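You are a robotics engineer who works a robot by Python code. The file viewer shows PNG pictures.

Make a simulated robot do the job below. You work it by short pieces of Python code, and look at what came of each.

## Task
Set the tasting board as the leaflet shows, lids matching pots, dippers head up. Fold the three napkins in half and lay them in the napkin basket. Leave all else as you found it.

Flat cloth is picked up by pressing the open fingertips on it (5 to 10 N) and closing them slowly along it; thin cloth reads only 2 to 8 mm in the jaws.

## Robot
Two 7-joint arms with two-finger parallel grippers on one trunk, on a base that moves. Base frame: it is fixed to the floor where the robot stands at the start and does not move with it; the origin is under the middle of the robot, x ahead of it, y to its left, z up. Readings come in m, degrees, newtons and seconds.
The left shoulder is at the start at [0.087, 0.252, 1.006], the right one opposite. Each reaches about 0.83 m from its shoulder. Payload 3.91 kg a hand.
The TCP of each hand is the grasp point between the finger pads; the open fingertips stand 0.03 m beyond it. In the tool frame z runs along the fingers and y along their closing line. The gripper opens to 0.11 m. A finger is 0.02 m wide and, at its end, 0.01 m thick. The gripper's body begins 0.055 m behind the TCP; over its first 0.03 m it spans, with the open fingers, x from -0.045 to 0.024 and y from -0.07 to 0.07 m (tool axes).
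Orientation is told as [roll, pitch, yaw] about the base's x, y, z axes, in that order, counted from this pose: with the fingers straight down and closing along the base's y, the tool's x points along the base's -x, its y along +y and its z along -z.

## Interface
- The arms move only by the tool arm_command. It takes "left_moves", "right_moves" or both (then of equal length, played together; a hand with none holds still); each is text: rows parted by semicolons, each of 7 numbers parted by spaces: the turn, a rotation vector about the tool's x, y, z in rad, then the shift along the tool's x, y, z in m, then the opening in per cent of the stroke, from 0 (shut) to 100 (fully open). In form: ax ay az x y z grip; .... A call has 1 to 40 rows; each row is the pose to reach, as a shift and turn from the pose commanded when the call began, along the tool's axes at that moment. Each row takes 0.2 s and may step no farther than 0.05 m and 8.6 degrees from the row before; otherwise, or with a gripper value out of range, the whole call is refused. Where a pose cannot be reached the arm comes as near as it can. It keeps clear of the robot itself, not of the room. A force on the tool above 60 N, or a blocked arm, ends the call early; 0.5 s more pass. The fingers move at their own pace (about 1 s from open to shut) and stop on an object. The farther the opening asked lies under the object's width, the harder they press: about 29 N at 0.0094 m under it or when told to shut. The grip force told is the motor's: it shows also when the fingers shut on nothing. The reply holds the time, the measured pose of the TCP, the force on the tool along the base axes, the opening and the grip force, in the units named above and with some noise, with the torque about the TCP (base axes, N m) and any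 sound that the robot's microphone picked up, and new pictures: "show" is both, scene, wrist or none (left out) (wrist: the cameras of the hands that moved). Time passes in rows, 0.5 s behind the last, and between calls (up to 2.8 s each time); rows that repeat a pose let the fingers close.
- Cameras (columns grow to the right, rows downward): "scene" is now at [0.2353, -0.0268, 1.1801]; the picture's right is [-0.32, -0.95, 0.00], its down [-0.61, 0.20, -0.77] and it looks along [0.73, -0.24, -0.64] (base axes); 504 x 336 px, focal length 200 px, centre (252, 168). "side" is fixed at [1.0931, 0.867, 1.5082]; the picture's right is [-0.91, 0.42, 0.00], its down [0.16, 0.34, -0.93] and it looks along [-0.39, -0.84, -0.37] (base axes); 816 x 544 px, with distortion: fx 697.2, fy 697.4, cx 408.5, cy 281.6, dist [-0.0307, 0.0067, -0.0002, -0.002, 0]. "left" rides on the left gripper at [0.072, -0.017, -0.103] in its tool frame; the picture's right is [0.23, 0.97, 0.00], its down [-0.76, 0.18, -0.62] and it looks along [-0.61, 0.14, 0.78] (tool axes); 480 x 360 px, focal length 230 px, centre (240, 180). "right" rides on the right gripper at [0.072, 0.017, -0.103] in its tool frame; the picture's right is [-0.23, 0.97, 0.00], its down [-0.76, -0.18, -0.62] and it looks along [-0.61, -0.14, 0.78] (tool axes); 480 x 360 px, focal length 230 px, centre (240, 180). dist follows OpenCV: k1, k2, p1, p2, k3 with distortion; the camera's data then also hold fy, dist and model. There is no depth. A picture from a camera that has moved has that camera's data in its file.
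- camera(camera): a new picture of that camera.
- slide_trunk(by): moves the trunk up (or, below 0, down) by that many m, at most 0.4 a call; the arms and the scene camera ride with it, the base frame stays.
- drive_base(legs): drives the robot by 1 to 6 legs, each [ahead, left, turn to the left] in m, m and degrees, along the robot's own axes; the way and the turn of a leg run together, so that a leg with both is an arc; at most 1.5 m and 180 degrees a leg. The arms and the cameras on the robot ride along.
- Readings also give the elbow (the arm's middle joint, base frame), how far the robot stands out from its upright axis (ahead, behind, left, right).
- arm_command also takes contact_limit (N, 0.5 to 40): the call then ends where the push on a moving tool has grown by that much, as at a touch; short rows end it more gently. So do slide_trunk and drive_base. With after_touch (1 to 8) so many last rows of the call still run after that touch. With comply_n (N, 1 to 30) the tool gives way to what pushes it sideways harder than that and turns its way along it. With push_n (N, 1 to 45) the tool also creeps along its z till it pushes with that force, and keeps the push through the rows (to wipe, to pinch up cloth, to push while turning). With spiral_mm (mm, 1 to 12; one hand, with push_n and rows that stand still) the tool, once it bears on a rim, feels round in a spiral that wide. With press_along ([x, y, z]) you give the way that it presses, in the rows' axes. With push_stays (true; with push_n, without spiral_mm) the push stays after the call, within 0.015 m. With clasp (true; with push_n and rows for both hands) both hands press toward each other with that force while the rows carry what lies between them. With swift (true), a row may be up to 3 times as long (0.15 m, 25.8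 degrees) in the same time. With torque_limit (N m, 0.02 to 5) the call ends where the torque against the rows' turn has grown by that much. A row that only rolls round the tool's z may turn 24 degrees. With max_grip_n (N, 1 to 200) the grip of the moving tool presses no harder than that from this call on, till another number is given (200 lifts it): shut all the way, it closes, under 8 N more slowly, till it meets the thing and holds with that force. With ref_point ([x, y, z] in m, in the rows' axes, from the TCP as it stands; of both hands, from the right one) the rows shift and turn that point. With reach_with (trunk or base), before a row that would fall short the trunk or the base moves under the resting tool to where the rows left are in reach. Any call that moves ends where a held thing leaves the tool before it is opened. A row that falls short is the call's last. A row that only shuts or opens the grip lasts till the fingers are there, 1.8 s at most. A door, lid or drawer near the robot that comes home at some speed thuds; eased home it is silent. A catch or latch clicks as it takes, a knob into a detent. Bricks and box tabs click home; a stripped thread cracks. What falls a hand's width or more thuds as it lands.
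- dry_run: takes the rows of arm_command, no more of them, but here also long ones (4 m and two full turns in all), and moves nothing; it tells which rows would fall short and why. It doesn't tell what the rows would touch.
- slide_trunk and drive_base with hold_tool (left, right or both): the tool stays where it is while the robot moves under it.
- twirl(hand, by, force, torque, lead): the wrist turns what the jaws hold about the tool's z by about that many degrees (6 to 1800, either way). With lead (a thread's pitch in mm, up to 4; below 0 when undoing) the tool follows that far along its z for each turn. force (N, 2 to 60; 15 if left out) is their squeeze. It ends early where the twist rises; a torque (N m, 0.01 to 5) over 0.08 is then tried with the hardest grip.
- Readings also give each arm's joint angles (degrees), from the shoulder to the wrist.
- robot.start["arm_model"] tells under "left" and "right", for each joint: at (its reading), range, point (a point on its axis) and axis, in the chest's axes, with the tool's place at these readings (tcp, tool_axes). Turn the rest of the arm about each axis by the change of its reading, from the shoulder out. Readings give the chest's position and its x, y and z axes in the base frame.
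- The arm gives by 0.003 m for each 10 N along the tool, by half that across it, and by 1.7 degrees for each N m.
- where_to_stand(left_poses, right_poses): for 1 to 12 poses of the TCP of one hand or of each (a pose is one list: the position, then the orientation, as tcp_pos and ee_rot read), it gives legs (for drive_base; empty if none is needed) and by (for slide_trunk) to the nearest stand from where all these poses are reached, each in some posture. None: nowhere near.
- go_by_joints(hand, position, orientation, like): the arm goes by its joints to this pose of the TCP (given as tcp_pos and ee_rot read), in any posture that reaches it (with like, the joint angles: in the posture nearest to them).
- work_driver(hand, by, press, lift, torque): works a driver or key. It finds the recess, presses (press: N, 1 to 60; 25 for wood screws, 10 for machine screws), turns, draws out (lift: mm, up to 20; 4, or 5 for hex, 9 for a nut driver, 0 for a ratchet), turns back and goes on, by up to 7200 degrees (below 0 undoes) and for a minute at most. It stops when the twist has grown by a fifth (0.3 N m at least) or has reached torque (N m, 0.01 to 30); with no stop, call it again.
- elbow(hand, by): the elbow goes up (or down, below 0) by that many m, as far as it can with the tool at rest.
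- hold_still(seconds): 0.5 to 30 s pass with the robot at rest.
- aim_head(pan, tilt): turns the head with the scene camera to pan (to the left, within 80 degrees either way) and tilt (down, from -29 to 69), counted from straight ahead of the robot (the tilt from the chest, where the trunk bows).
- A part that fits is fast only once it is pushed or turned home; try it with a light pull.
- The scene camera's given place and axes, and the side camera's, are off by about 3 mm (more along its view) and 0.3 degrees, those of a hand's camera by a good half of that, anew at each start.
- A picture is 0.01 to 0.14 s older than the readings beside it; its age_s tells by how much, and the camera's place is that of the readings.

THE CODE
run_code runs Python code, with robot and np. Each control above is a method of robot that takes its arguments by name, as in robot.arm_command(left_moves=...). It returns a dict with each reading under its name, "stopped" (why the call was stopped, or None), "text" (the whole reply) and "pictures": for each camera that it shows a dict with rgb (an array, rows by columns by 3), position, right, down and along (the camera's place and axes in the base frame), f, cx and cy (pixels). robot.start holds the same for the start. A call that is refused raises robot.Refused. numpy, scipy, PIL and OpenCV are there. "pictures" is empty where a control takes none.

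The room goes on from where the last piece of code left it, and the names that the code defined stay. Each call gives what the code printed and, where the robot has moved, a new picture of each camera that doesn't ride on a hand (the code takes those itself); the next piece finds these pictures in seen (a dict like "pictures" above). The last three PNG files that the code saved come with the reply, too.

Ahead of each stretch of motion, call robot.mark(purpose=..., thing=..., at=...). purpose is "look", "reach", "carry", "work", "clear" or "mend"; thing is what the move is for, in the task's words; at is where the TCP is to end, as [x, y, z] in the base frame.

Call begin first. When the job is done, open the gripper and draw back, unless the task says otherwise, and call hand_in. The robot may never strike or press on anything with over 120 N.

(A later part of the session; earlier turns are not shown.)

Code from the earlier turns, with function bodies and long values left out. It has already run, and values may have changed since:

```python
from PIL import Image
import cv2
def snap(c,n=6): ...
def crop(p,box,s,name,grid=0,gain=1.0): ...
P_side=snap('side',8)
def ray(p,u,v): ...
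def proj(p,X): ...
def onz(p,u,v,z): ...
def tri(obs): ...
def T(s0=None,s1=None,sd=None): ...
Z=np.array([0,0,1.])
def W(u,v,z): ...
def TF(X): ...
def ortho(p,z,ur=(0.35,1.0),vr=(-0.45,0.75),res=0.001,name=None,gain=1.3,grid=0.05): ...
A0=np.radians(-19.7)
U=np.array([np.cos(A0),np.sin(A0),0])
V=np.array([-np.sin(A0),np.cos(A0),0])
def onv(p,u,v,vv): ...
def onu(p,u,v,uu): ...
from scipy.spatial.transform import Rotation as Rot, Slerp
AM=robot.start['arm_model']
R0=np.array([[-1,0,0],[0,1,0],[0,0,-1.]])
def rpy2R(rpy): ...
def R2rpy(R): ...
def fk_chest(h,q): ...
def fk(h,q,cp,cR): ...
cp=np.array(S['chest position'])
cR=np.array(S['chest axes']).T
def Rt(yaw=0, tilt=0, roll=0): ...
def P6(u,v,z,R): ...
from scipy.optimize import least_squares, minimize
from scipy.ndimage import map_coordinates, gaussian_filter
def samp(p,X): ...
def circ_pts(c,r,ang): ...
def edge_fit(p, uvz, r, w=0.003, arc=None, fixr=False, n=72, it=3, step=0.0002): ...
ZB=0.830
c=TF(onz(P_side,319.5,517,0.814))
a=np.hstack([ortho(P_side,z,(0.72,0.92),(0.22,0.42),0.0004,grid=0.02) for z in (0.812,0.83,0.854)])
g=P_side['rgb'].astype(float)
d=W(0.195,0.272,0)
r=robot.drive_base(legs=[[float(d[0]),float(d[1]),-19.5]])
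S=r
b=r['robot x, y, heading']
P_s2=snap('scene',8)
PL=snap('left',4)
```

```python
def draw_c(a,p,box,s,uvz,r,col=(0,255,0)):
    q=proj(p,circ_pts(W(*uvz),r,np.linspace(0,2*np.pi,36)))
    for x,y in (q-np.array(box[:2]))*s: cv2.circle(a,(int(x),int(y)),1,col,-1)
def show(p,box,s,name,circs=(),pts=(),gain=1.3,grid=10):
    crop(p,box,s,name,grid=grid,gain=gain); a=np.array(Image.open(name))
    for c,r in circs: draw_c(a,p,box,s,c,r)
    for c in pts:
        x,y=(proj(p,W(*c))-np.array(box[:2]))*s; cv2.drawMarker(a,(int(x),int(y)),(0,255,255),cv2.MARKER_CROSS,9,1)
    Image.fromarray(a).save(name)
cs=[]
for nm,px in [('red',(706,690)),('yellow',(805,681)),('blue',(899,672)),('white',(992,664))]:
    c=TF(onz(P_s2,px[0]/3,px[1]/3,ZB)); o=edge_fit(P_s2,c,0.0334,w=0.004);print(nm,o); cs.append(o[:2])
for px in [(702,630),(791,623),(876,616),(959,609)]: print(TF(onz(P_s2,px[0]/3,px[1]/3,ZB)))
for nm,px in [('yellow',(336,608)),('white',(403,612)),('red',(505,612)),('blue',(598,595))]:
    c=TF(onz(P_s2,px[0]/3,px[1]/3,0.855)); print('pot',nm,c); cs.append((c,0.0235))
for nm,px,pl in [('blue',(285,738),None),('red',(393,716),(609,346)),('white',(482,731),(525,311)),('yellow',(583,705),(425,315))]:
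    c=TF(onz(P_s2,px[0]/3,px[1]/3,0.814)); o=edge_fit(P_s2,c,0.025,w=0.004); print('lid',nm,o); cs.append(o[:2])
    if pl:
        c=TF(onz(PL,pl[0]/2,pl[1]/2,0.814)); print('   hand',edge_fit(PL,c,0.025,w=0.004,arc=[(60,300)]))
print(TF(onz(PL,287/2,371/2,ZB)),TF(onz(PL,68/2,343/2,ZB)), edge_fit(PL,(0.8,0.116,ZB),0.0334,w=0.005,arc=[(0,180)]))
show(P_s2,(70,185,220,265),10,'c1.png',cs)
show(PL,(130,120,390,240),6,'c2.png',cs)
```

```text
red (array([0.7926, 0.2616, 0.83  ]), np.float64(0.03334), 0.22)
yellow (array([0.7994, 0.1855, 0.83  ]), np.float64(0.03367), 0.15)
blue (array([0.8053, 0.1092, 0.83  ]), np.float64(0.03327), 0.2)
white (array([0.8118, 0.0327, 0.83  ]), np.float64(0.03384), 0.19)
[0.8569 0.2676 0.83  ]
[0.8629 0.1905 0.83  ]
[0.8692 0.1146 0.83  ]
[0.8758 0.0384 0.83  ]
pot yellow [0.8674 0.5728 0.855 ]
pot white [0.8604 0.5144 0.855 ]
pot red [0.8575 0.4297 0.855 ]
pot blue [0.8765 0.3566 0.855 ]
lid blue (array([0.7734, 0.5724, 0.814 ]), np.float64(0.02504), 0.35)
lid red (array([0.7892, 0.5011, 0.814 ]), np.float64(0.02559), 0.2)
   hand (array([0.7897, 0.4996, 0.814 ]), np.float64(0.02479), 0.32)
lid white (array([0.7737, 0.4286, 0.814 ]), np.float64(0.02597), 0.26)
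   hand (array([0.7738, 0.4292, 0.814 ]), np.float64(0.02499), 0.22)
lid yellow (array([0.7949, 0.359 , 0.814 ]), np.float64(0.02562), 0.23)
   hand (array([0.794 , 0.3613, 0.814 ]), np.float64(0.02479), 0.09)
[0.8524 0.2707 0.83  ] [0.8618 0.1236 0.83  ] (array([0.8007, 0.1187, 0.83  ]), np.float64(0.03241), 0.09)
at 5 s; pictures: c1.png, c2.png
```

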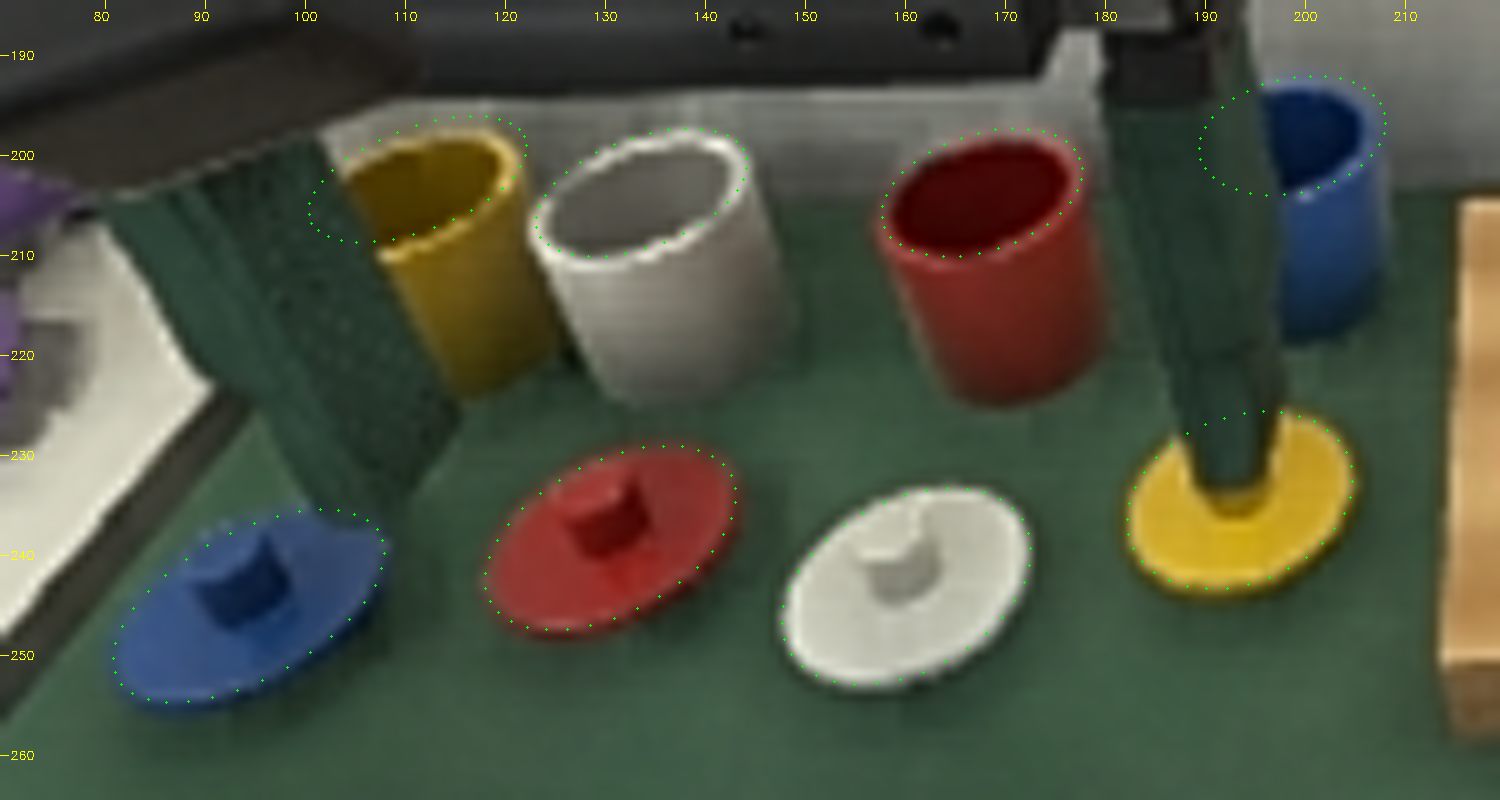

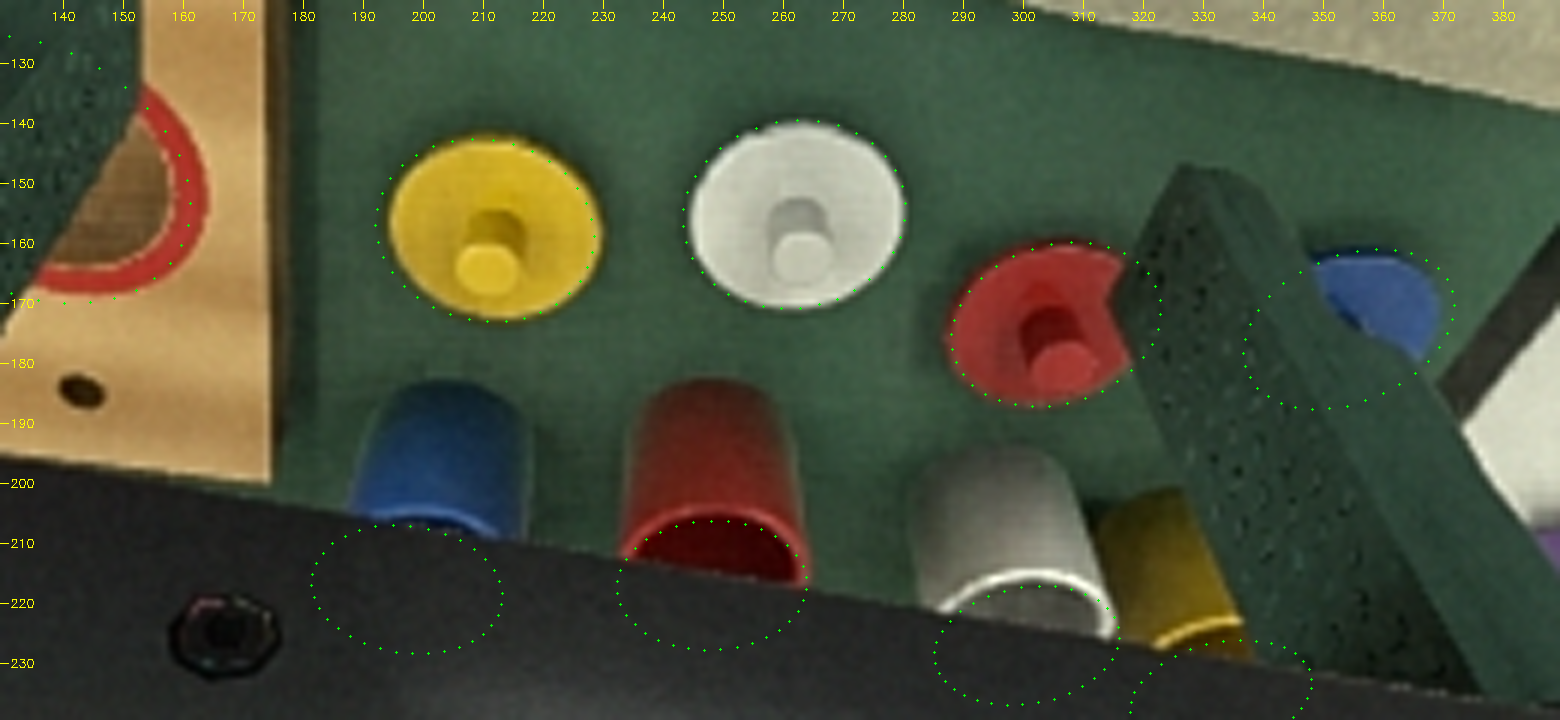

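```python
def cur(h): return np.array(S[h+'_tcp_pos'],float), rpy2R(S[h+'_ee_rot'])
GRIP={'left':100.,'right':100.}
def pose(uvz,R,off=0.0,back=0.0):
    # point 'off' beyond the TCP sits at uvz, then drawn back along the fingers
    return W(*uvz)-(off+back)*R[:,2]
def dense(p0,R0_,g0,wps,vmax=0.21,wmax=38.):
    P=[p0]+[w['p'] for w in wps]; Rs=[R0_]+[w['R'] for w in wps]; G=[g0]
    for w in wps: G.append(w.get('g',G[-1]))
    n=len(wps); sl=Slerp(np.arange(n+1),Rot.from_matrix(np.array(Rs))); P=np.array(P)
    def ev(s):
        i=min(int(s),n-1); f=s-i
        return P[i]*(1-f)+P[i+1]*f, sl(min(s,n)), G[i]*(1-f)+G[i+1]*f
    L=[max(np.linalg.norm(P[i+1]-P[i]),1e-6) for i in range(n)]
    out=[];fa=0
    for i in range(n):
        b=wps[i].get('b',0.03) if i<n-1 else 0
        fb=min(0.5,b/L[i]); v=wps[i].get('v',vmax)
        for s in np.linspace(i+fa,i+1-fb,30): out.append(ev(s)+(v,))
        if i<n-1:
            fa=min(0.5,b/L[i+1]); v2=wps[i+1].get('v',vmax)
            if b>0:
                a,c,e=ev(i+1-fb),ev(i+1),ev(i+1+fa)
                ra=(c[1].inv()*a[1]).as_rotvec(); re=(c[1].inv()*e[1]).as_rotvec()
                for t in np.linspace(0,1,22)[1:-1]:
                    k=((1-t)**2,2*t*(1-t),t*t)
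                    out.append((k[0]*a[0]+k[1]*c[0]+k[2]*e[0], c[1]*Rot.from_rotvec(k[0]*ra+k[2]*re), k[0]*a[2]+k[1]*c[2]+k[2]*e[2], v*(1-t)+v2*t))
    t=[0]
    for a,b in zip(out[:-1],out[1:]):
        t.append(t[-1]+max(np.linalg.norm(b[0]-a[0])/b[3],np.degrees((a[1].inv()*b[1]).magnitude())/wmax,abs(b[2]-a[2])/120.,1e-7))
    return np.array(t),np.array([o[0] for o in out]),Rot.concatenate([o[1] for o in out]),np.array([o[2] for o in out])
def prof(N,T,ramp):
    Tt=N*0.2; ra=min(ramp,Tt/2); tt=np.arange(1,N+1)*0.2; v=1/(Tt-ra)
    s=np.where(tt<ra,v*tt**2/(2*ra),np.where(tt>Tt-ra,1-v*(Tt-tt)**2/(2*ra),v*(tt-ra/2)))
    return np.clip(s,0,1)
def plan(left=None,right=None,ramp=0.4,start=None,**kw):
    D={}
    for h,w in (('left',left),('right',right)):
        if w:
            p0,R=cur(h) if start is None else start[h]
            D[h]=(dense(p0,R,GRIP[h],w,**kw),p0,R)
    T=max(d[0][0][-1] for d in D.values()); N=max(2,int(np.ceil((T+min(ramp,T))/0.2)))
    s=prof(N,T,ramp); res={}
    for h,((t,P,Rr,G),p0,R) in D.items():
        ts=np.clip(s*t[-1],0,t[-1]); Pp=np.stack([np.interp(ts,t,P[:,k]) for k in range(3)],1); Rm=Slerp(t,Rr)(ts).as_matrix(); Gg=np.interp(ts,t,G)
        res[h]=dict(P=Pp,R=Rm,G=Gg,p0=p0,R0=R)
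    return res
def txt(d):
    return '; '.join(' '.join('%.5f'%x for x in list(Rot.from_matrix(d['R0'].T@R).as_rotvec())+list(d['R0'].T@(p-d['p0'])))+' %.1f'%g for p,R,g in zip(d['P'],d['R'],d['G']))
def rep(r=None,hs=('left','right')):
    r=r or S
    print('t',r['time'],'stopped:',r['stopped'])
    for h in hs:
        print(' ',h,'tcp(uvz)',TF(r[h+'_tcp_pos']),'rot',r[h+'_ee_rot'],'F',np.round(TF(r[h+'_force']),1),'Tq',r[h+'_ft_torque'],'w',r[h+'_gripper_width'],'gf',r[h+'_grip_force']); print('     q',r[h+'_joint angles'],'elbow',TF(r[h+'_elbow']))
    known=('time','left_','right_','trunk travel','robot x','stands out','chest','head pan')
    for l in r['text'].split('\n'):
        if not l.startswith(known): print('  >>',l)
def dry(pl): return robot.dry_run(**{h+'_moves':txt(d) for h,d in pl.items()})['text']
def run(pl,**kw):
    global S
    r=robot.arm_command(**{h+'_moves':txt(d) for h,d in pl.items()},**kw); S=r
    for h,d in pl.items(): GRIP[h]=float(d['G'][-1])
    rep(r,tuple(pl.keys())); return r
def go(left=None,right=None,pk={},**kw):
    pl=plan(left,right,**pk); t=dry(pl)
    if 'every row is in reach' not in t: raise Exception(t)
    return run(pl,**kw)
def grip(h,g,n=1,**kw):
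    global S
    hs=[h] if isinstance(h,str) else h
    S=robot.arm_command(**{k+'_moves':'; '.join(['0 0 0 0 0 0 %.1f'%g]*n) for k in hs},**kw)
    for k in hs: GRIP[k]=g
    rep(S,hs); return S
def mark(purpose,thing,p): robot.mark(purpose=purpose,thing=thing,at=[round(float(x),3) for x in p])
pc=lambda w: w/0.11*100
TILT=28; OFF=0.02
Ra=Rt(45,TILT); Rb=Rt(-38,TILT)
pl=plan(left=[dict(p=pose((0.857,0.514,0.844),Ra,OFF,0.065),R=Ra,g=pc(0.062))]); print(len(pl['left']['P']),dry(pl))
pl=plan(left=[dict(p=pose((0.857,0.514,0.844),Ra,OFF),R=Ra),dict(p=pose((0.85,0.51,0.915),Ra,OFF),R=Ra),dict(p=pose((0.81,0.036,0.89),Rb,OFF),R=Rb),dict(p=pose((0.81,0.036,0.85),Rb,OFF),R=Rb)]); print(len(pl['left']['P']),dry(pl))
# finger check in the hand picture
p,R=cur('left'); pts=[TF(p+R@np.array([x,y,z])) for x in(-.01,.01) for y in (-.065,-.055,.055,.065) for z in (0.03,0.0)]
show(PL,(90,90,390,200),5,'c1.png',pts=pts,gain=2.2)
```

```text
9 every row is in reach
22 every row is in reach
at 5 s; pictures: scene, side, c1.png
```

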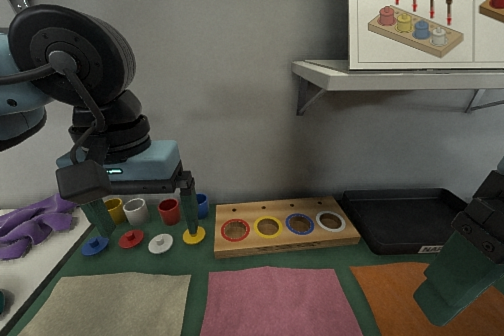

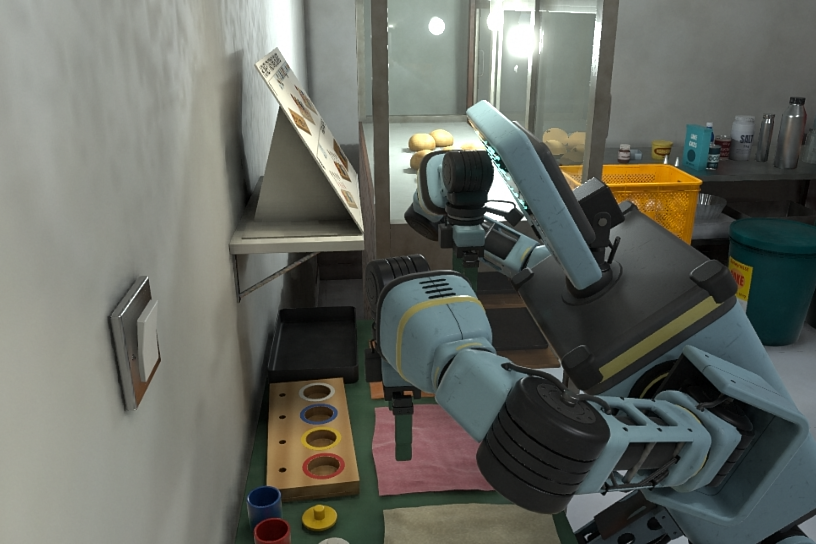

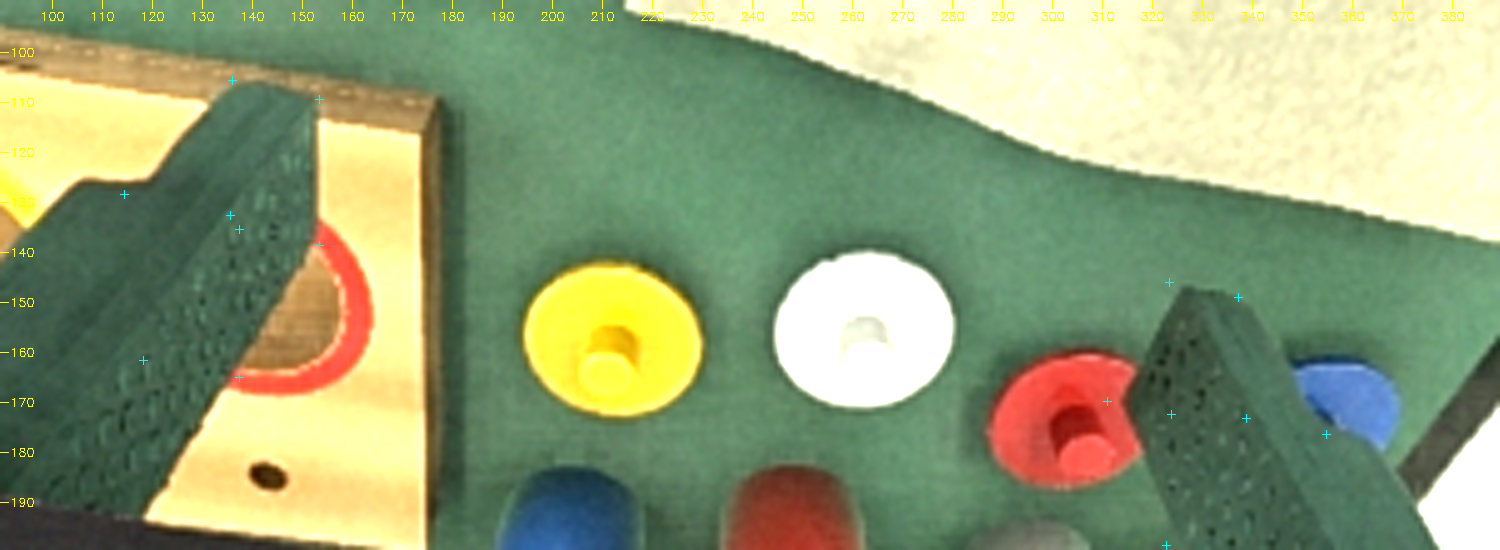

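```python
t=pose((0.857,0.514,0.844),Ra,OFF,0.065)
mark("reach","white pot",pose((0.857,0.514,0.844),Ra,OFF))
go(left=[dict(p=t,R=Ra,g=pc(0.062))])
PL1=snap('left',4)
show(PL1,(0,0,480,240),3,'l.png',circs=[((0.857,0.514,0.855),0.0235),((0.863,0.571,0.855),0.0235),((0.855,0.43,0.855),0.0235),((0.7895,0.5,0.814),0.025)],grid=20)
```

```text
t 7.7 stopped: None
  left tcp(uvz) [0.8303 0.4865 0.9186] rot [0.0, -28.0, 25.3] F [-0.2 -0.2 -0.4] Tq [0.02, -0.03, 0.0] w 0.061 gf 0.2
     q [147.3, 36.6, -106.2, 98.2, -100.3, 91.5, -76.4] elbow [0.579  0.6672 1.105 ]
  >> left joints allow a turn about the tool's z of: [90.0, -250.0]
at 8 s; pictures: scene, side, l.png
```

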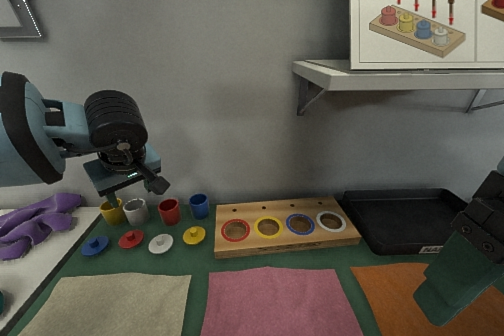

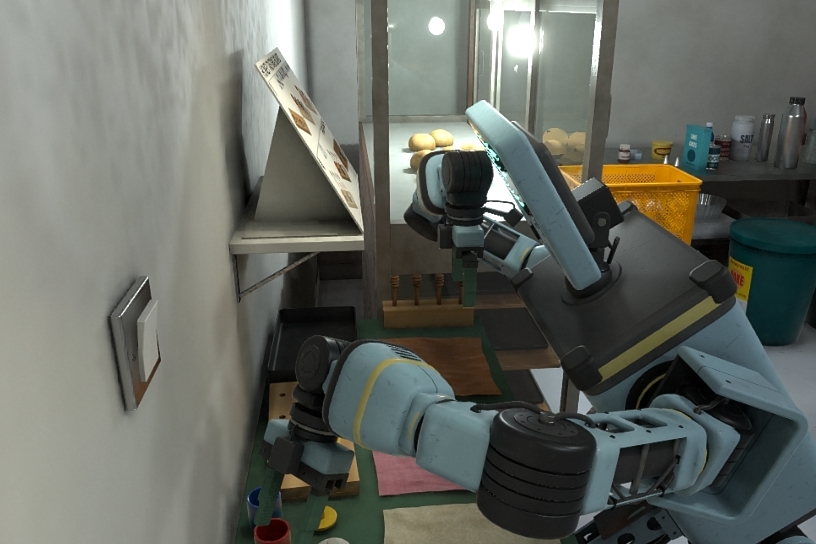

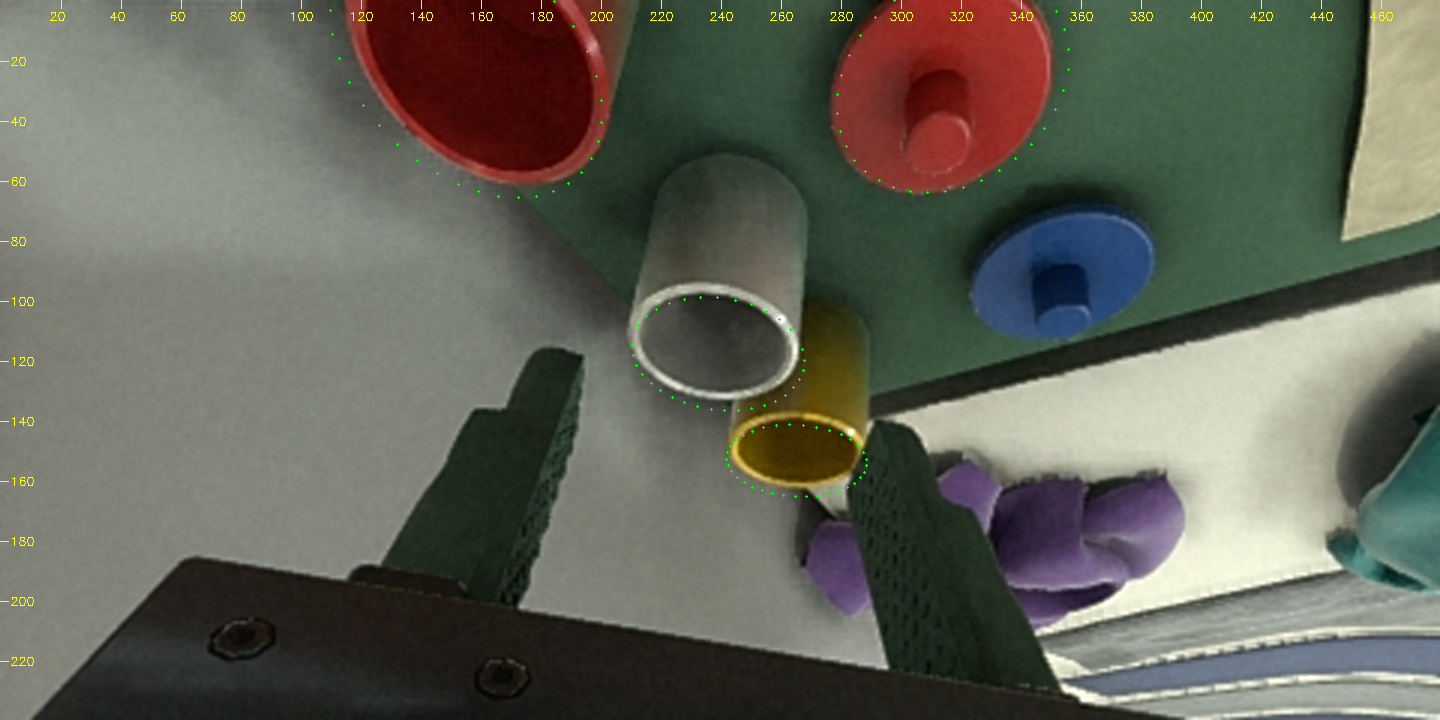

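```python
def ridge_fit(p,uvz,r,w=0.004,arc=None,n=72,it=3,step=0.0001,ch=None):
    # bright ridge (rim top) about a horizontal circle
    u,v,z=uvz
    ang=np.radians(np.linspace(0,360,n,endpoint=False) if arc is None else np.concatenate([np.linspace(a,b,max(4,int(n*(b-a)/360))) for a,b in arc]))
    for k in range(it):
        rs=np.arange(r-w,r+w+1e-9,step)
        X=np.stack([circ_pts(W(u,v,z),ri,ang) for ri in rs],1)
        s=gaussian_filter(samp(p,X).sum(-1),(0,4))
        re=rs[s.argmax(1)]
        P=np.stack([u+re*np.cos(ang),v+re*np.sin(ang)],1)
        o=least_squares(lambda x:(np.hypot(P[:,0]-x[0],P[:,1]-x[1])-x[2])*1000,[u,v,r],loss='soft_l1',f_scale=0.3); u,v,r=o.x
        w=max(0.002,w*0.6)
    return np.array([u,v,z]),round(r,5),round(float(np.median(np.abs(o.fun))),2)
for z in (0.855,0.852,0.849):
    c=TF(onz(PL1,714/3,341/3,z)); print(z,'white',ridge_fit(PL1,c,0.022), 'yellow',ridge_fit(PL1,TF(onz(PL1,797/3,450/3,z)),0.022))
    c=TF(onz(PL,597/2,450/2,z)); print('    view0 white',ridge_fit(PL,c,0.022,arc=[(110,270)]))
for z in (0.814,0.811,0.808):
    c=TF(onz(PL1,940/3,85/3,z)); print(z,'red lid',edge_fit(PL1,c,0.025,w=0.004,arc=[(-40,150)]),edge_fit(PL,TF(onz(PL,609/2,346/2,z)),0.025,arc=[(-130,30)]))
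    c=TF(onz(PL1,1063/3,272/3,z)); print(z,'blue lid',edge_fit(PL1,c,0.025,w=0.004))
print(tri([(PL,302.5,181.3),(PL1,939/3,144/3)]), TF(tri([(PL,130+1065/6,120+365/6),(PL1,939/3,144/3)])[0]))
print(TF(tri([(PL,787/2,277/2),(PL1,1342/3,241/3)])[0]))
crop(PL1,(200,0,400,170),6,'c1.png',grid=10,gain=1.3)
```

```text
0.855 white (array([0.8549, 0.5092, 0.855 ]), np.float64(0.02124), 0.11) yellow (array([0.8593, 0.565 , 0.855 ]), np.float64(0.02135), 0.3)
    view0 white (array([0.8546, 0.5103, 0.855 ]), np.float64(0.02172), 0.14)
0.852 white (array([0.8572, 0.512 , 0.852 ]), np.float64(0.02177), 0.15) yellow (array([0.8617, 0.5693, 0.852 ]), np.float64(0.02188), 0.31)
    view0 white (array([0.8578, 0.5123, 0.852 ]), np.float64(0.022), 0.14)
0.849 white (array([0.8595, 0.5149, 0.849 ]), np.float64(0.02229), 0.19) yellow (array([0.8641, 0.5735, 0.849 ]), np.float64(0.02241), 0.31)
    view0 white (array([0.8609, 0.5143, 0.849 ]), np.float64(0.02228), 0.13)
0.814 red lid (array([0.7919, 0.5   , 0.814 ]), np.float64(0.02415), 0.09) (array([0.7895, 0.5002, 0.814 ]), np.float64(0.02538), 0.19)
0.814 blue lid (array([0.7779, 0.5695, 0.814 ]), np.float64(0.02431), 0.11)
0.811 red lid (array([0.7924, 0.502 , 0.811 ]), np.float64(0.02459), 0.09) (array([0.7915, 0.5017, 0.811 ]), np.float64(0.02563), 0.18)
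0.811 blue lid (array([0.7782, 0.5727, 0.811 ]), np.float64(0.02476), 0.11)
0.808 red lid (array([0.793 , 0.5039, 0.808 ]), np.float64(0.02504), 0.09) (array([0.7935, 0.5032, 0.808 ]), np.float64(0.02586), 0.19)
0.808 blue lid (array([0.7785, 0.576 , 0.808 ]), np.float64(0.02521), 0.11)
(array([0.9097, 0.198 , 0.8341]), [0.0024, 0.0024]) [0.7925 0.5027 0.8242]
[0.7096 0.5989 0.8034]
at 8 s; pictures: c1.png
```

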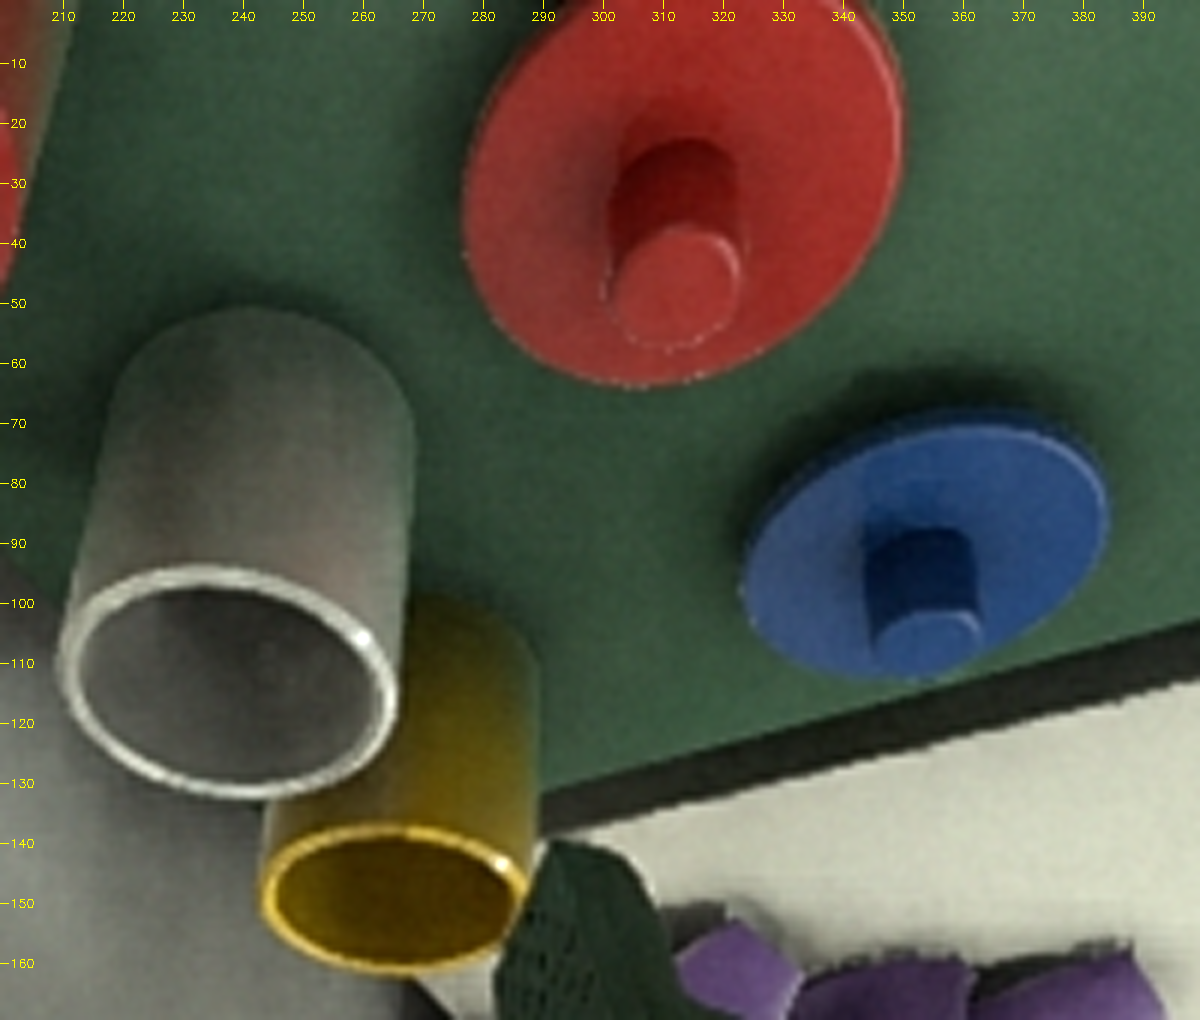

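```python
ZR=0.851; GZ=ZR-0.011
t=pose((0.858,0.513,GZ),Ra,OFF)
go(left=[dict(p=t,R=Ra,g=pc(0.061),v=0.10)])
grip('left',0,max_grip_n=18)
PL2=snap('left',4)
def inhand(p,z,guess,arc):
    o=ridge_fit(p,(guess[0],guess[1],z),0.022,arc=arc); return o
show(PL2,(120,20,360,220),5,'l.png',circs=[((0.858,0.513,ZR),0.022),((0.858,0.513,0.801),0.0235),((0.8625,0.5707,ZR),0.022)],grid=20)
```

```text
t 9.2 stopped: None
  left tcp(uvz) [0.8512 0.5062 0.8573] rot [0.0, -28.0, 25.1] F [-0.1 -0.1 -0.2] Tq [0.01, -0.01, -0.01] w 0.061 gf 0.0
     q [142.1, 37.2, -110.1, 95.2, -105.3, 84.5, -77.2] elbow [0.5861 0.6707 1.0759]
  >> left joints allow a turn about the tool's z of: [90.0, -270.0]
t 10.3 stopped: None
  left tcp(uvz) [0.8512 0.5064 0.8572] rot [0.0, -28.0, 25.2] F [ 0.1 -0.2 -0.3] Tq [0.02, 0.01, -0.01] w 0.047 gf 17.0
     q [142.0, 37.2, -110.1, 95.2, -105.3, 84.5, -77.2] elbow [0.5861 0.6707 1.0759]
  >> left joints allow a turn about the tool's z of: [90.0, -270.0]
at 10 s; pictures: scene, side, l.png
```

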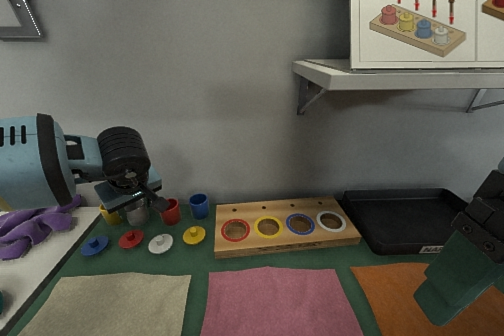

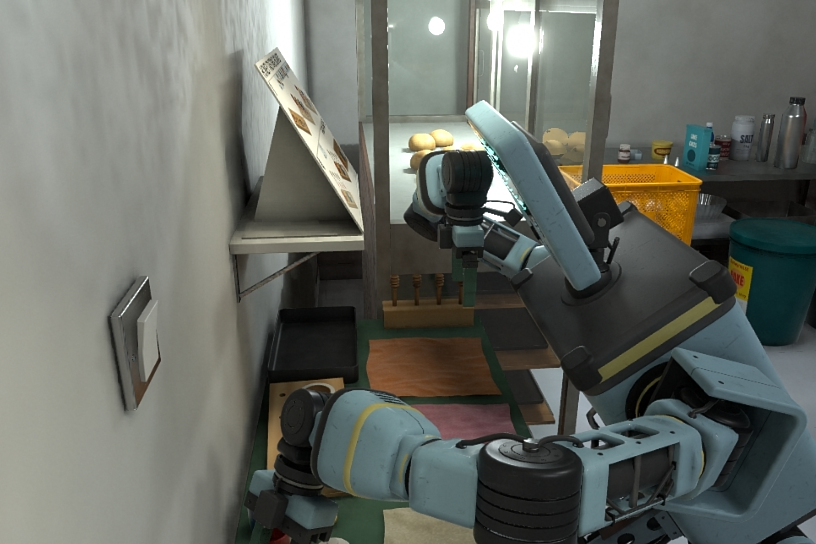

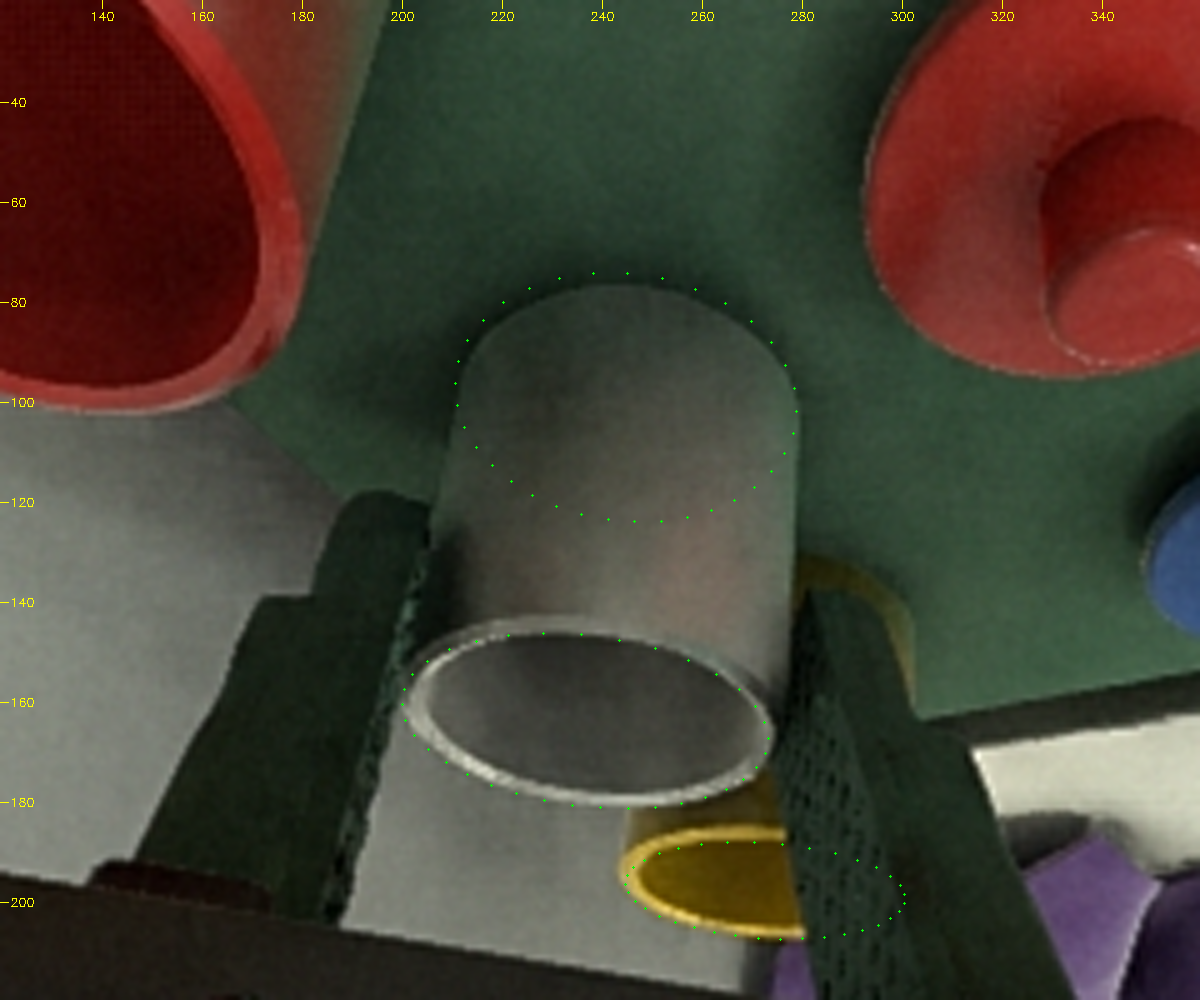

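```python
def chest(): return np.array(S['chest position']),np.array(S['chest axes']).T
def ik(h,q,p,R,cp,cR,it=30):
    q=np.array(q,float); rg=np.array(AM[h]['range'])
    for k in range(it):
        pp,RR,pts,ax=fk(h,q,cp,cR)
        e=np.concatenate([p-pp,0.3*Rot.from_matrix(R@RR.T).as_rotvec()])
        if np.linalg.norm(e)<1e-4: break
        J=np.vstack([np.cross(ax,pp-pts).T,0.3*ax.T])
        for _ in range(3):
            dq=J.T@np.linalg.solve(J@J.T+1e-4*np.eye(6),e); qn=q+np.degrees(dq)
            bad=((qn<rg[:,0])|(qn>rg[:,1]))&(np.abs(J).sum(0)>0)
            if not bad.any():break
            J[:,bad]=0
        q=np.clip(q+np.clip(np.degrees(dq),-10,10),rg[:,0],rg[:,1])
    return q,np.linalg.norm(e)
BOX={'shelf':((0.712,0.93),(-0.42,0.145),(1.142,1.45)),'wall':((0.917,1.2),(-1,2),(0,2)),'cab':((0.1,0.70),(-1.2,-0.392),(0,1.6)),'table':((0.43,0.92),(-0.345,0.61),(0.77,0.802)),'bracket':((0.80,0.93),(0.10,0.125),(1.07,1.15)),'bracket2':((0.80,0.93),(-0.34,-0.30),(1.07,1.15))}
def spheres(h,q,cp,cR):
    p,R,pts,ax=fk(h,q,cp,cR); sh,el,wr=pts[1],pts[3],pts[5]; L=[]
    for f in (0.4,0.7): L.append(('upper',sh+(el-sh)*f,0.05))
    L.append(('elbow',el,0.06)); d=(pts[4]-wr); d/=np.linalg.norm(d)
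    for s,r in ((0.085,0.057),(0.13,0.057),(0.2,0.045)): L.append(('fore',wr+d*s,r))
    for s in (-0.015,0.015): L.append(('wrist',wr+ax[5]*s,0.04))
    L.append(('neck',p-R[:,2]*0.135,0.04))
    for y in (-0.055,0,0.055):
        for x in (-0.025,0.005):
            for z in (-0.075,-0.1): L.append(('body',p+R@np.array([x,y,z]),0.022))
    L.append(('cam',p+R@np.array([0.08,-0.019 if h=='left' else 0.019,-0.113]),0.024))
    return L
def check(pl,q0=None,ch=None,box=None):
    cp,cR=ch or chest(); out={}
    for h,d in pl.items():
        q=np.array(S[h+'_joint angles']) if q0 is None else q0[h]; best={}; emax=0
        for i,(p,R) in enumerate(zip(d['P'],d['R'])):
            q,e=ik(h,q,p,R,cp,cR); emax=max(emax,e)
            for nm,c,r in spheres(h,q,cp,cR):
                c=TF(c)
                for bn,b in (box or BOX).items():
                    b=np.array(b); dd=np.linalg.norm(np.maximum(0,np.maximum(b[:,0]-c,c-b[:,1])))-r
                    if dd<best.get(bn,(0.06,))[0]: best[bn]=(round(float(dd),3),nm,i)
        print('  chk',h,'rows',len(d['P']),'ikerr %.4f'%emax,'q',np.round(q),'elbow',TF(fk(h,q,cp,cR)[2][3]).round(3),best); out[h]=q
    return out
Rb=Rt(-30,TILT); Rm=Rt(-15,TILT)
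wps=[dict(p=pose((0.856,0.511,0.912),Ra,OFF),R=Ra,b=0.03,v=0.15),dict(p=pose((0.81,0.30,0.90),Rt(0,TILT),OFF),R=Rt(0,TILT),b=0.08),dict(p=pose((0.81,0.038,0.878),Rb,OFF),R=Rb)]
pl=plan(left=wps); check(pl)
for z in (0.851,0.850,0.849): print(ridge_fit(PL2,TF(onz(PL2,237.5,161.5,z)),0.022,w=0.003))
```

```text
chk left rows 16 ikerr 0.0001 q [ 138.  -15.  -96.   63.  -97.   69. -129.] elbow [0.623 0.379 1.069] {'wall': (0.015, 'body', 1), 'shelf': (0.022, 'fore', 15), 'bracket': (0.023, 'wrist', 15)}
(array([0.8562, 0.5118, 0.851 ]), np.float64(0.02095), 0.43)
(array([0.8574, 0.5133, 0.85  ]), np.float64(0.02129), 0.45)
(array([0.8585, 0.5148, 0.849 ]), np.float64(0.02161), 0.42)
at 10 s; pictures: none, as the robot has not moved
```

```python
mark("carry","white pot",pose((0.81,0.038,0.846),Rb,OFF))
run(pl)
PL3=snap('left',5); PS3=snap('side',5)
show(PL3,(150,0,400,200),5,'l.png',circs=[((0.81,0.038,0.826),0.025),((0.81,0.038,0.826),0.0334),((0.81,0.038,0.84),0.0235)],grid=20)
crop(PS3,(250,330,390,480),7,'c1.png',grid=10,gain=1.3)
```

```text
t 14.6 stopped: None
  left tcp(uvz) [0.8023 0.0527 0.8967] rot [0.2, -27.9, -48.7] F [ 0.2  0.4 -0.9] Tq [-0.02, 0.04, -0.05] w 0.047 gf 17.1
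     q [127.9, -13.4, -81.7, 65.3, -112.4, 79.7, -130.4] elbow [0.6325 0.3869 1.0219]
  >> left hand out of reach, approached as far as the arm can: row 16 (row 16: the arm would meet the robot's body; short by 0.01 m and 1.0 degrees)
  >> left joints allow a turn about the tool's z of: [10.0, -110.0]
at 15 s; pictures: scene, side, l.png, c1.png
```

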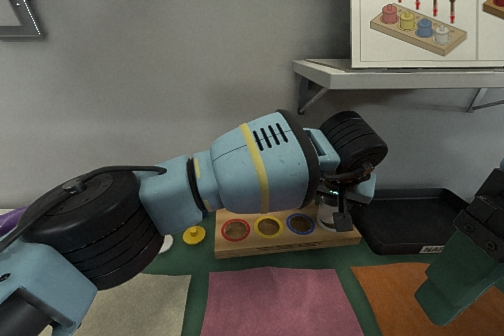

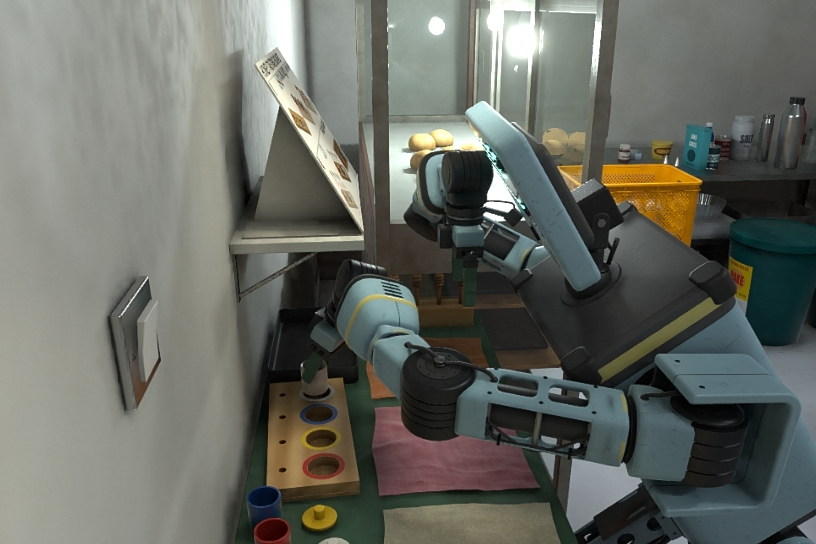

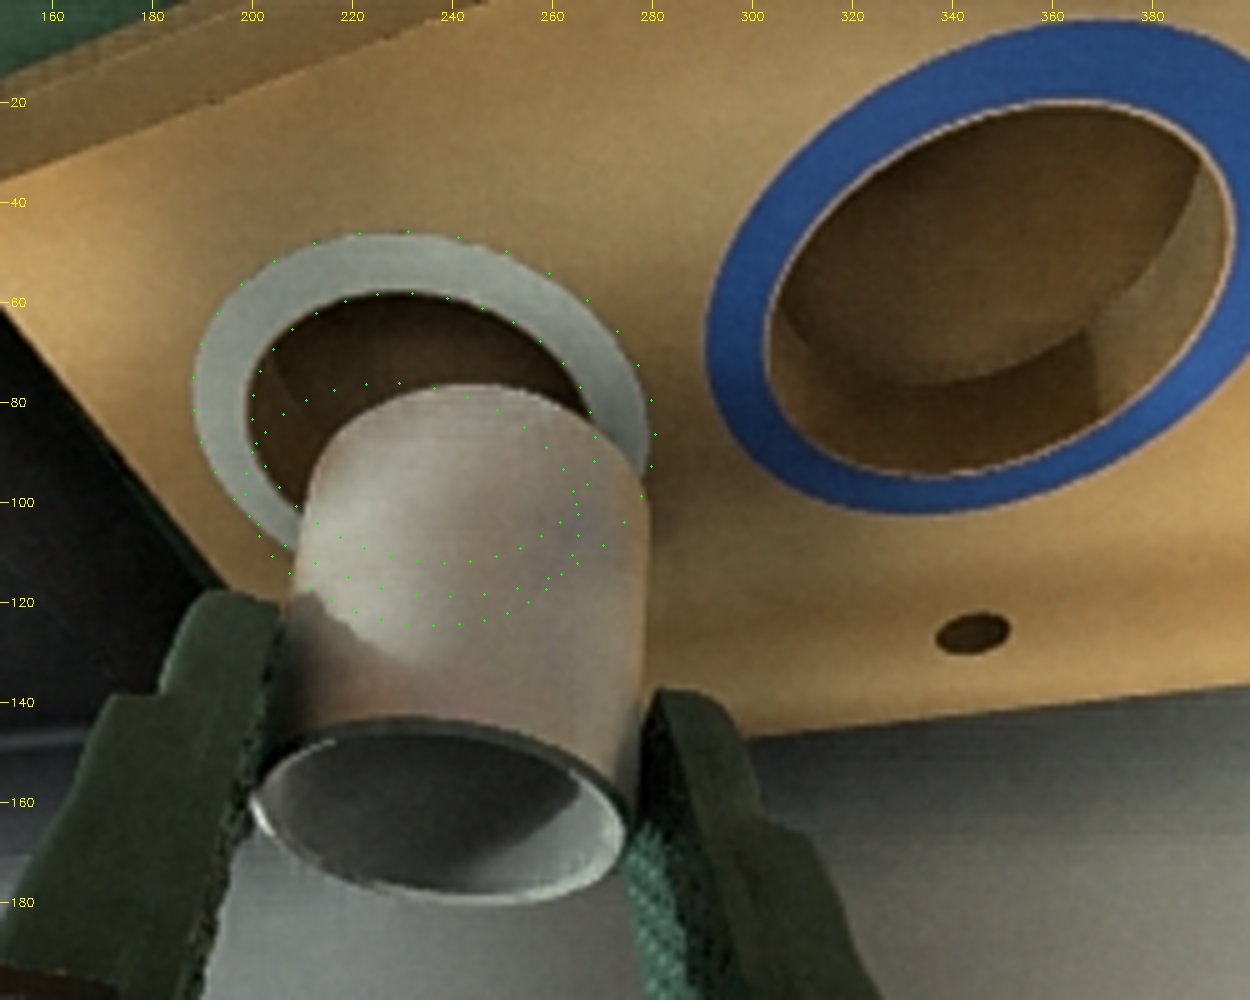

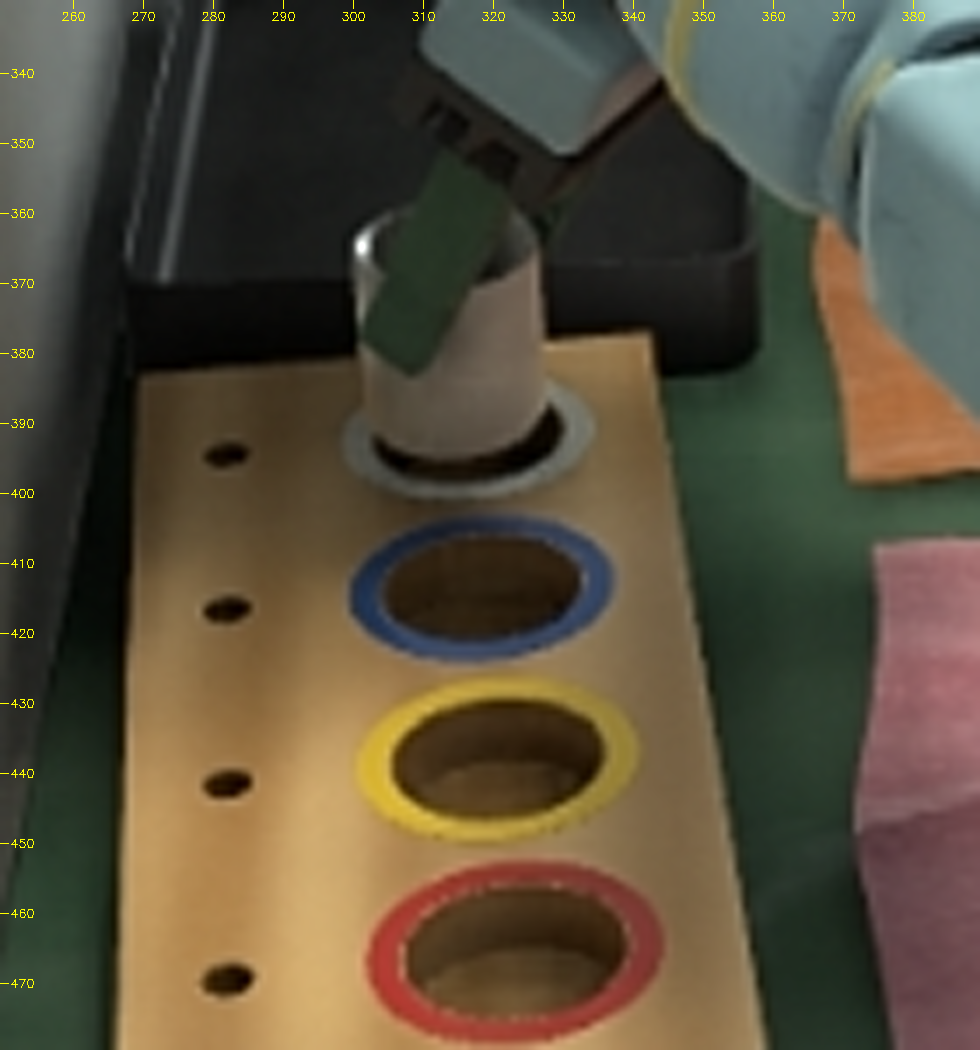

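```python
for z in (0.828,0.826,0.824):
    print(z,'white',edge_fit(PL3,(0.81,0.037,z),0.0334,arc=[(40,270)]),edge_fit(PL3,(0.81,0.037,z),0.025,arc=[(90,260)]))
    c=TF(onz(PL3,150+995/5,290/5,z)); print('   blue',edge_fit(PL3,c,0.0334),edge_fit(PL3,c,0.0255,w=0.001,arc=[(-90,90)]),'hole',edge_fit(PL3,TF(onz(PL3,150+973/5,634/5,z)),0.0058,w=0.002))
def cyl_fit(p,c,r,h,zs,arcs,w=0.003):
    # silhouette fit of an upright cylinder: c = bottom centre (uvz); free: u,v,z
    cam=TF(p['position']); c=np.array(c,float)
    def model(c):
        d=cam[:2]-c[:2]; a0=np.arctan2(d[1],d[0]); da=np.arccos(r/np.linalg.norm(d)); P=[];N=[]
        for sg in (-1,1):
            a=a0+sg*da; n=np.cos(a)*U+np.sin(a)*V
            for z in zs: P.append(W(*c)+r*n+z*Z); N.append(n)
        for a in a0+np.linspace(-da,da,25)[1:-1]:
            n=np.cos(a)*U+np.sin(a)*V; P.append(W(*c)+r*n); N.append(n)
        if arcs:
            for a in a0+np.pi+np.linspace(-1,1,12):
                n=np.cos(a)*U+np.sin(a)*V; P.append(W(*c)+r*n+h*Z); N.append(n)
        P=np.array(P);N=np.array(N); q=proj(p,P); 
        Tn=np.cross(Z,N); Tn[:2*len(zs)]=Z
        t=proj(p,P+Tn*1e-4)-q; t/=np.linalg.norm(t,axis=1,keepdims=True)
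        return q,np.stack([t[:,1],-t[:,0]],1)
    im=p['rgb'].astype(float)
    for wpx in (5,3,2):
        q,n=model(c); ss=np.arange(-wpx,wpx+.01,0.2); Q=q[:,None]+n[:,None]*ss[None,:,None]-0.5
        s=np.stack([map_coordinates(im[...,k],[Q[...,1],Q[...,0]],order=1,mode='nearest') for k in range(3)],-1)
        g=np.linalg.norm(np.gradient(gaussian_filter(s,(0,2,0)),axis=1),axis=2); g2=np.clip(g-0.6*g.max(1,keepdims=True),0,None)**2
        e=q+n*((g2*ss).sum(1)/(g2.sum(1)+1e-12))[:,None]
        o=least_squares(lambda x:((model(x)[0]-e)*n).sum(1),c,loss='soft_l1',f_scale=0.3,x_scale=0.001); c=o.x
    return c,round(float(np.median(np.abs(o.fun))),2)
p,R=cur('left'); G=TF(p+OFF*R[:,2]); print('G',G)
for r_ in (0.0235,0.024): print(r_,cyl_fit(PL3,G-[0,0,0.038],r_,0.048,np.linspace(0.002,0.018,8),True))
for yw in (-30,-40,-50,-60):
    Rb=Rt(yw,TILT); print(yw,dry(plan(left=[dict(p=pose((0.81,0.037,0.872),Rb,OFF),R=Rb),dict(p=pose((0.81,0.037,0.843),Rb,OFF),R=Rb)])))
```

```text
0.828 white (array([0.8082, 0.0383, 0.828 ]), np.float64(0.03255), 0.07) (array([0.808 , 0.0382, 0.828 ]), np.float64(0.02479), 0.06)
   blue (array([0.803 , 0.1118, 0.828 ]), np.float64(0.03248), 0.05) (array([0.8011, 0.1123, 0.828 ]), np.float64(0.02501), 0.07) hole (array([0.8649, 0.1162, 0.828 ]), np.float64(0.00559), 0.07)
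0.826 white (array([0.81  , 0.0375, 0.826 ]), np.float64(0.03307), 0.07) (array([0.8098, 0.0374, 0.826 ]), np.float64(0.02518), 0.06)
   blue (array([0.8047, 0.1121, 0.826 ]), np.float64(0.033), 0.05) (array([0.8022, 0.1127, 0.826 ]), np.float64(0.02539), 0.08) hole (array([0.8676, 0.1166, 0.826 ]), np.float64(0.00568), 0.07)
0.824 white (array([0.8118, 0.0366, 0.824 ]), np.float64(0.03358), 0.07) (array([0.8116, 0.0365, 0.824 ]), np.float64(0.02558), 0.06)
   blue (array([0.8064, 0.1124, 0.824 ]), np.float64(0.03351), 0.05) (array([0.8029, 0.1131, 0.824 ]), np.float64(0.02578), 0.11) hole (array([0.8703, 0.117 , 0.824 ]), np.float64(0.00577), 0.07)
G [0.8105 0.0483 0.879 ]
0.0235 (array([0.8122, 0.0472, 0.8399]), 0.26)
0.024 (array([0.814 , 0.0465, 0.8386]), 0.24)
-30 left hand would fall short: row 1, 2 (row 1: the arm would meet the robot's body; short by 0.018 m and 1.0 degrees; the last pose is in reach with the trunk moved by 0.05 m; with reach_with the robot looks for a place from which the rows are in reach)
-40 every row is in reach
-50 every row is in reach
-60 every row is in reach
at 15 s; pictures: scene, side
```

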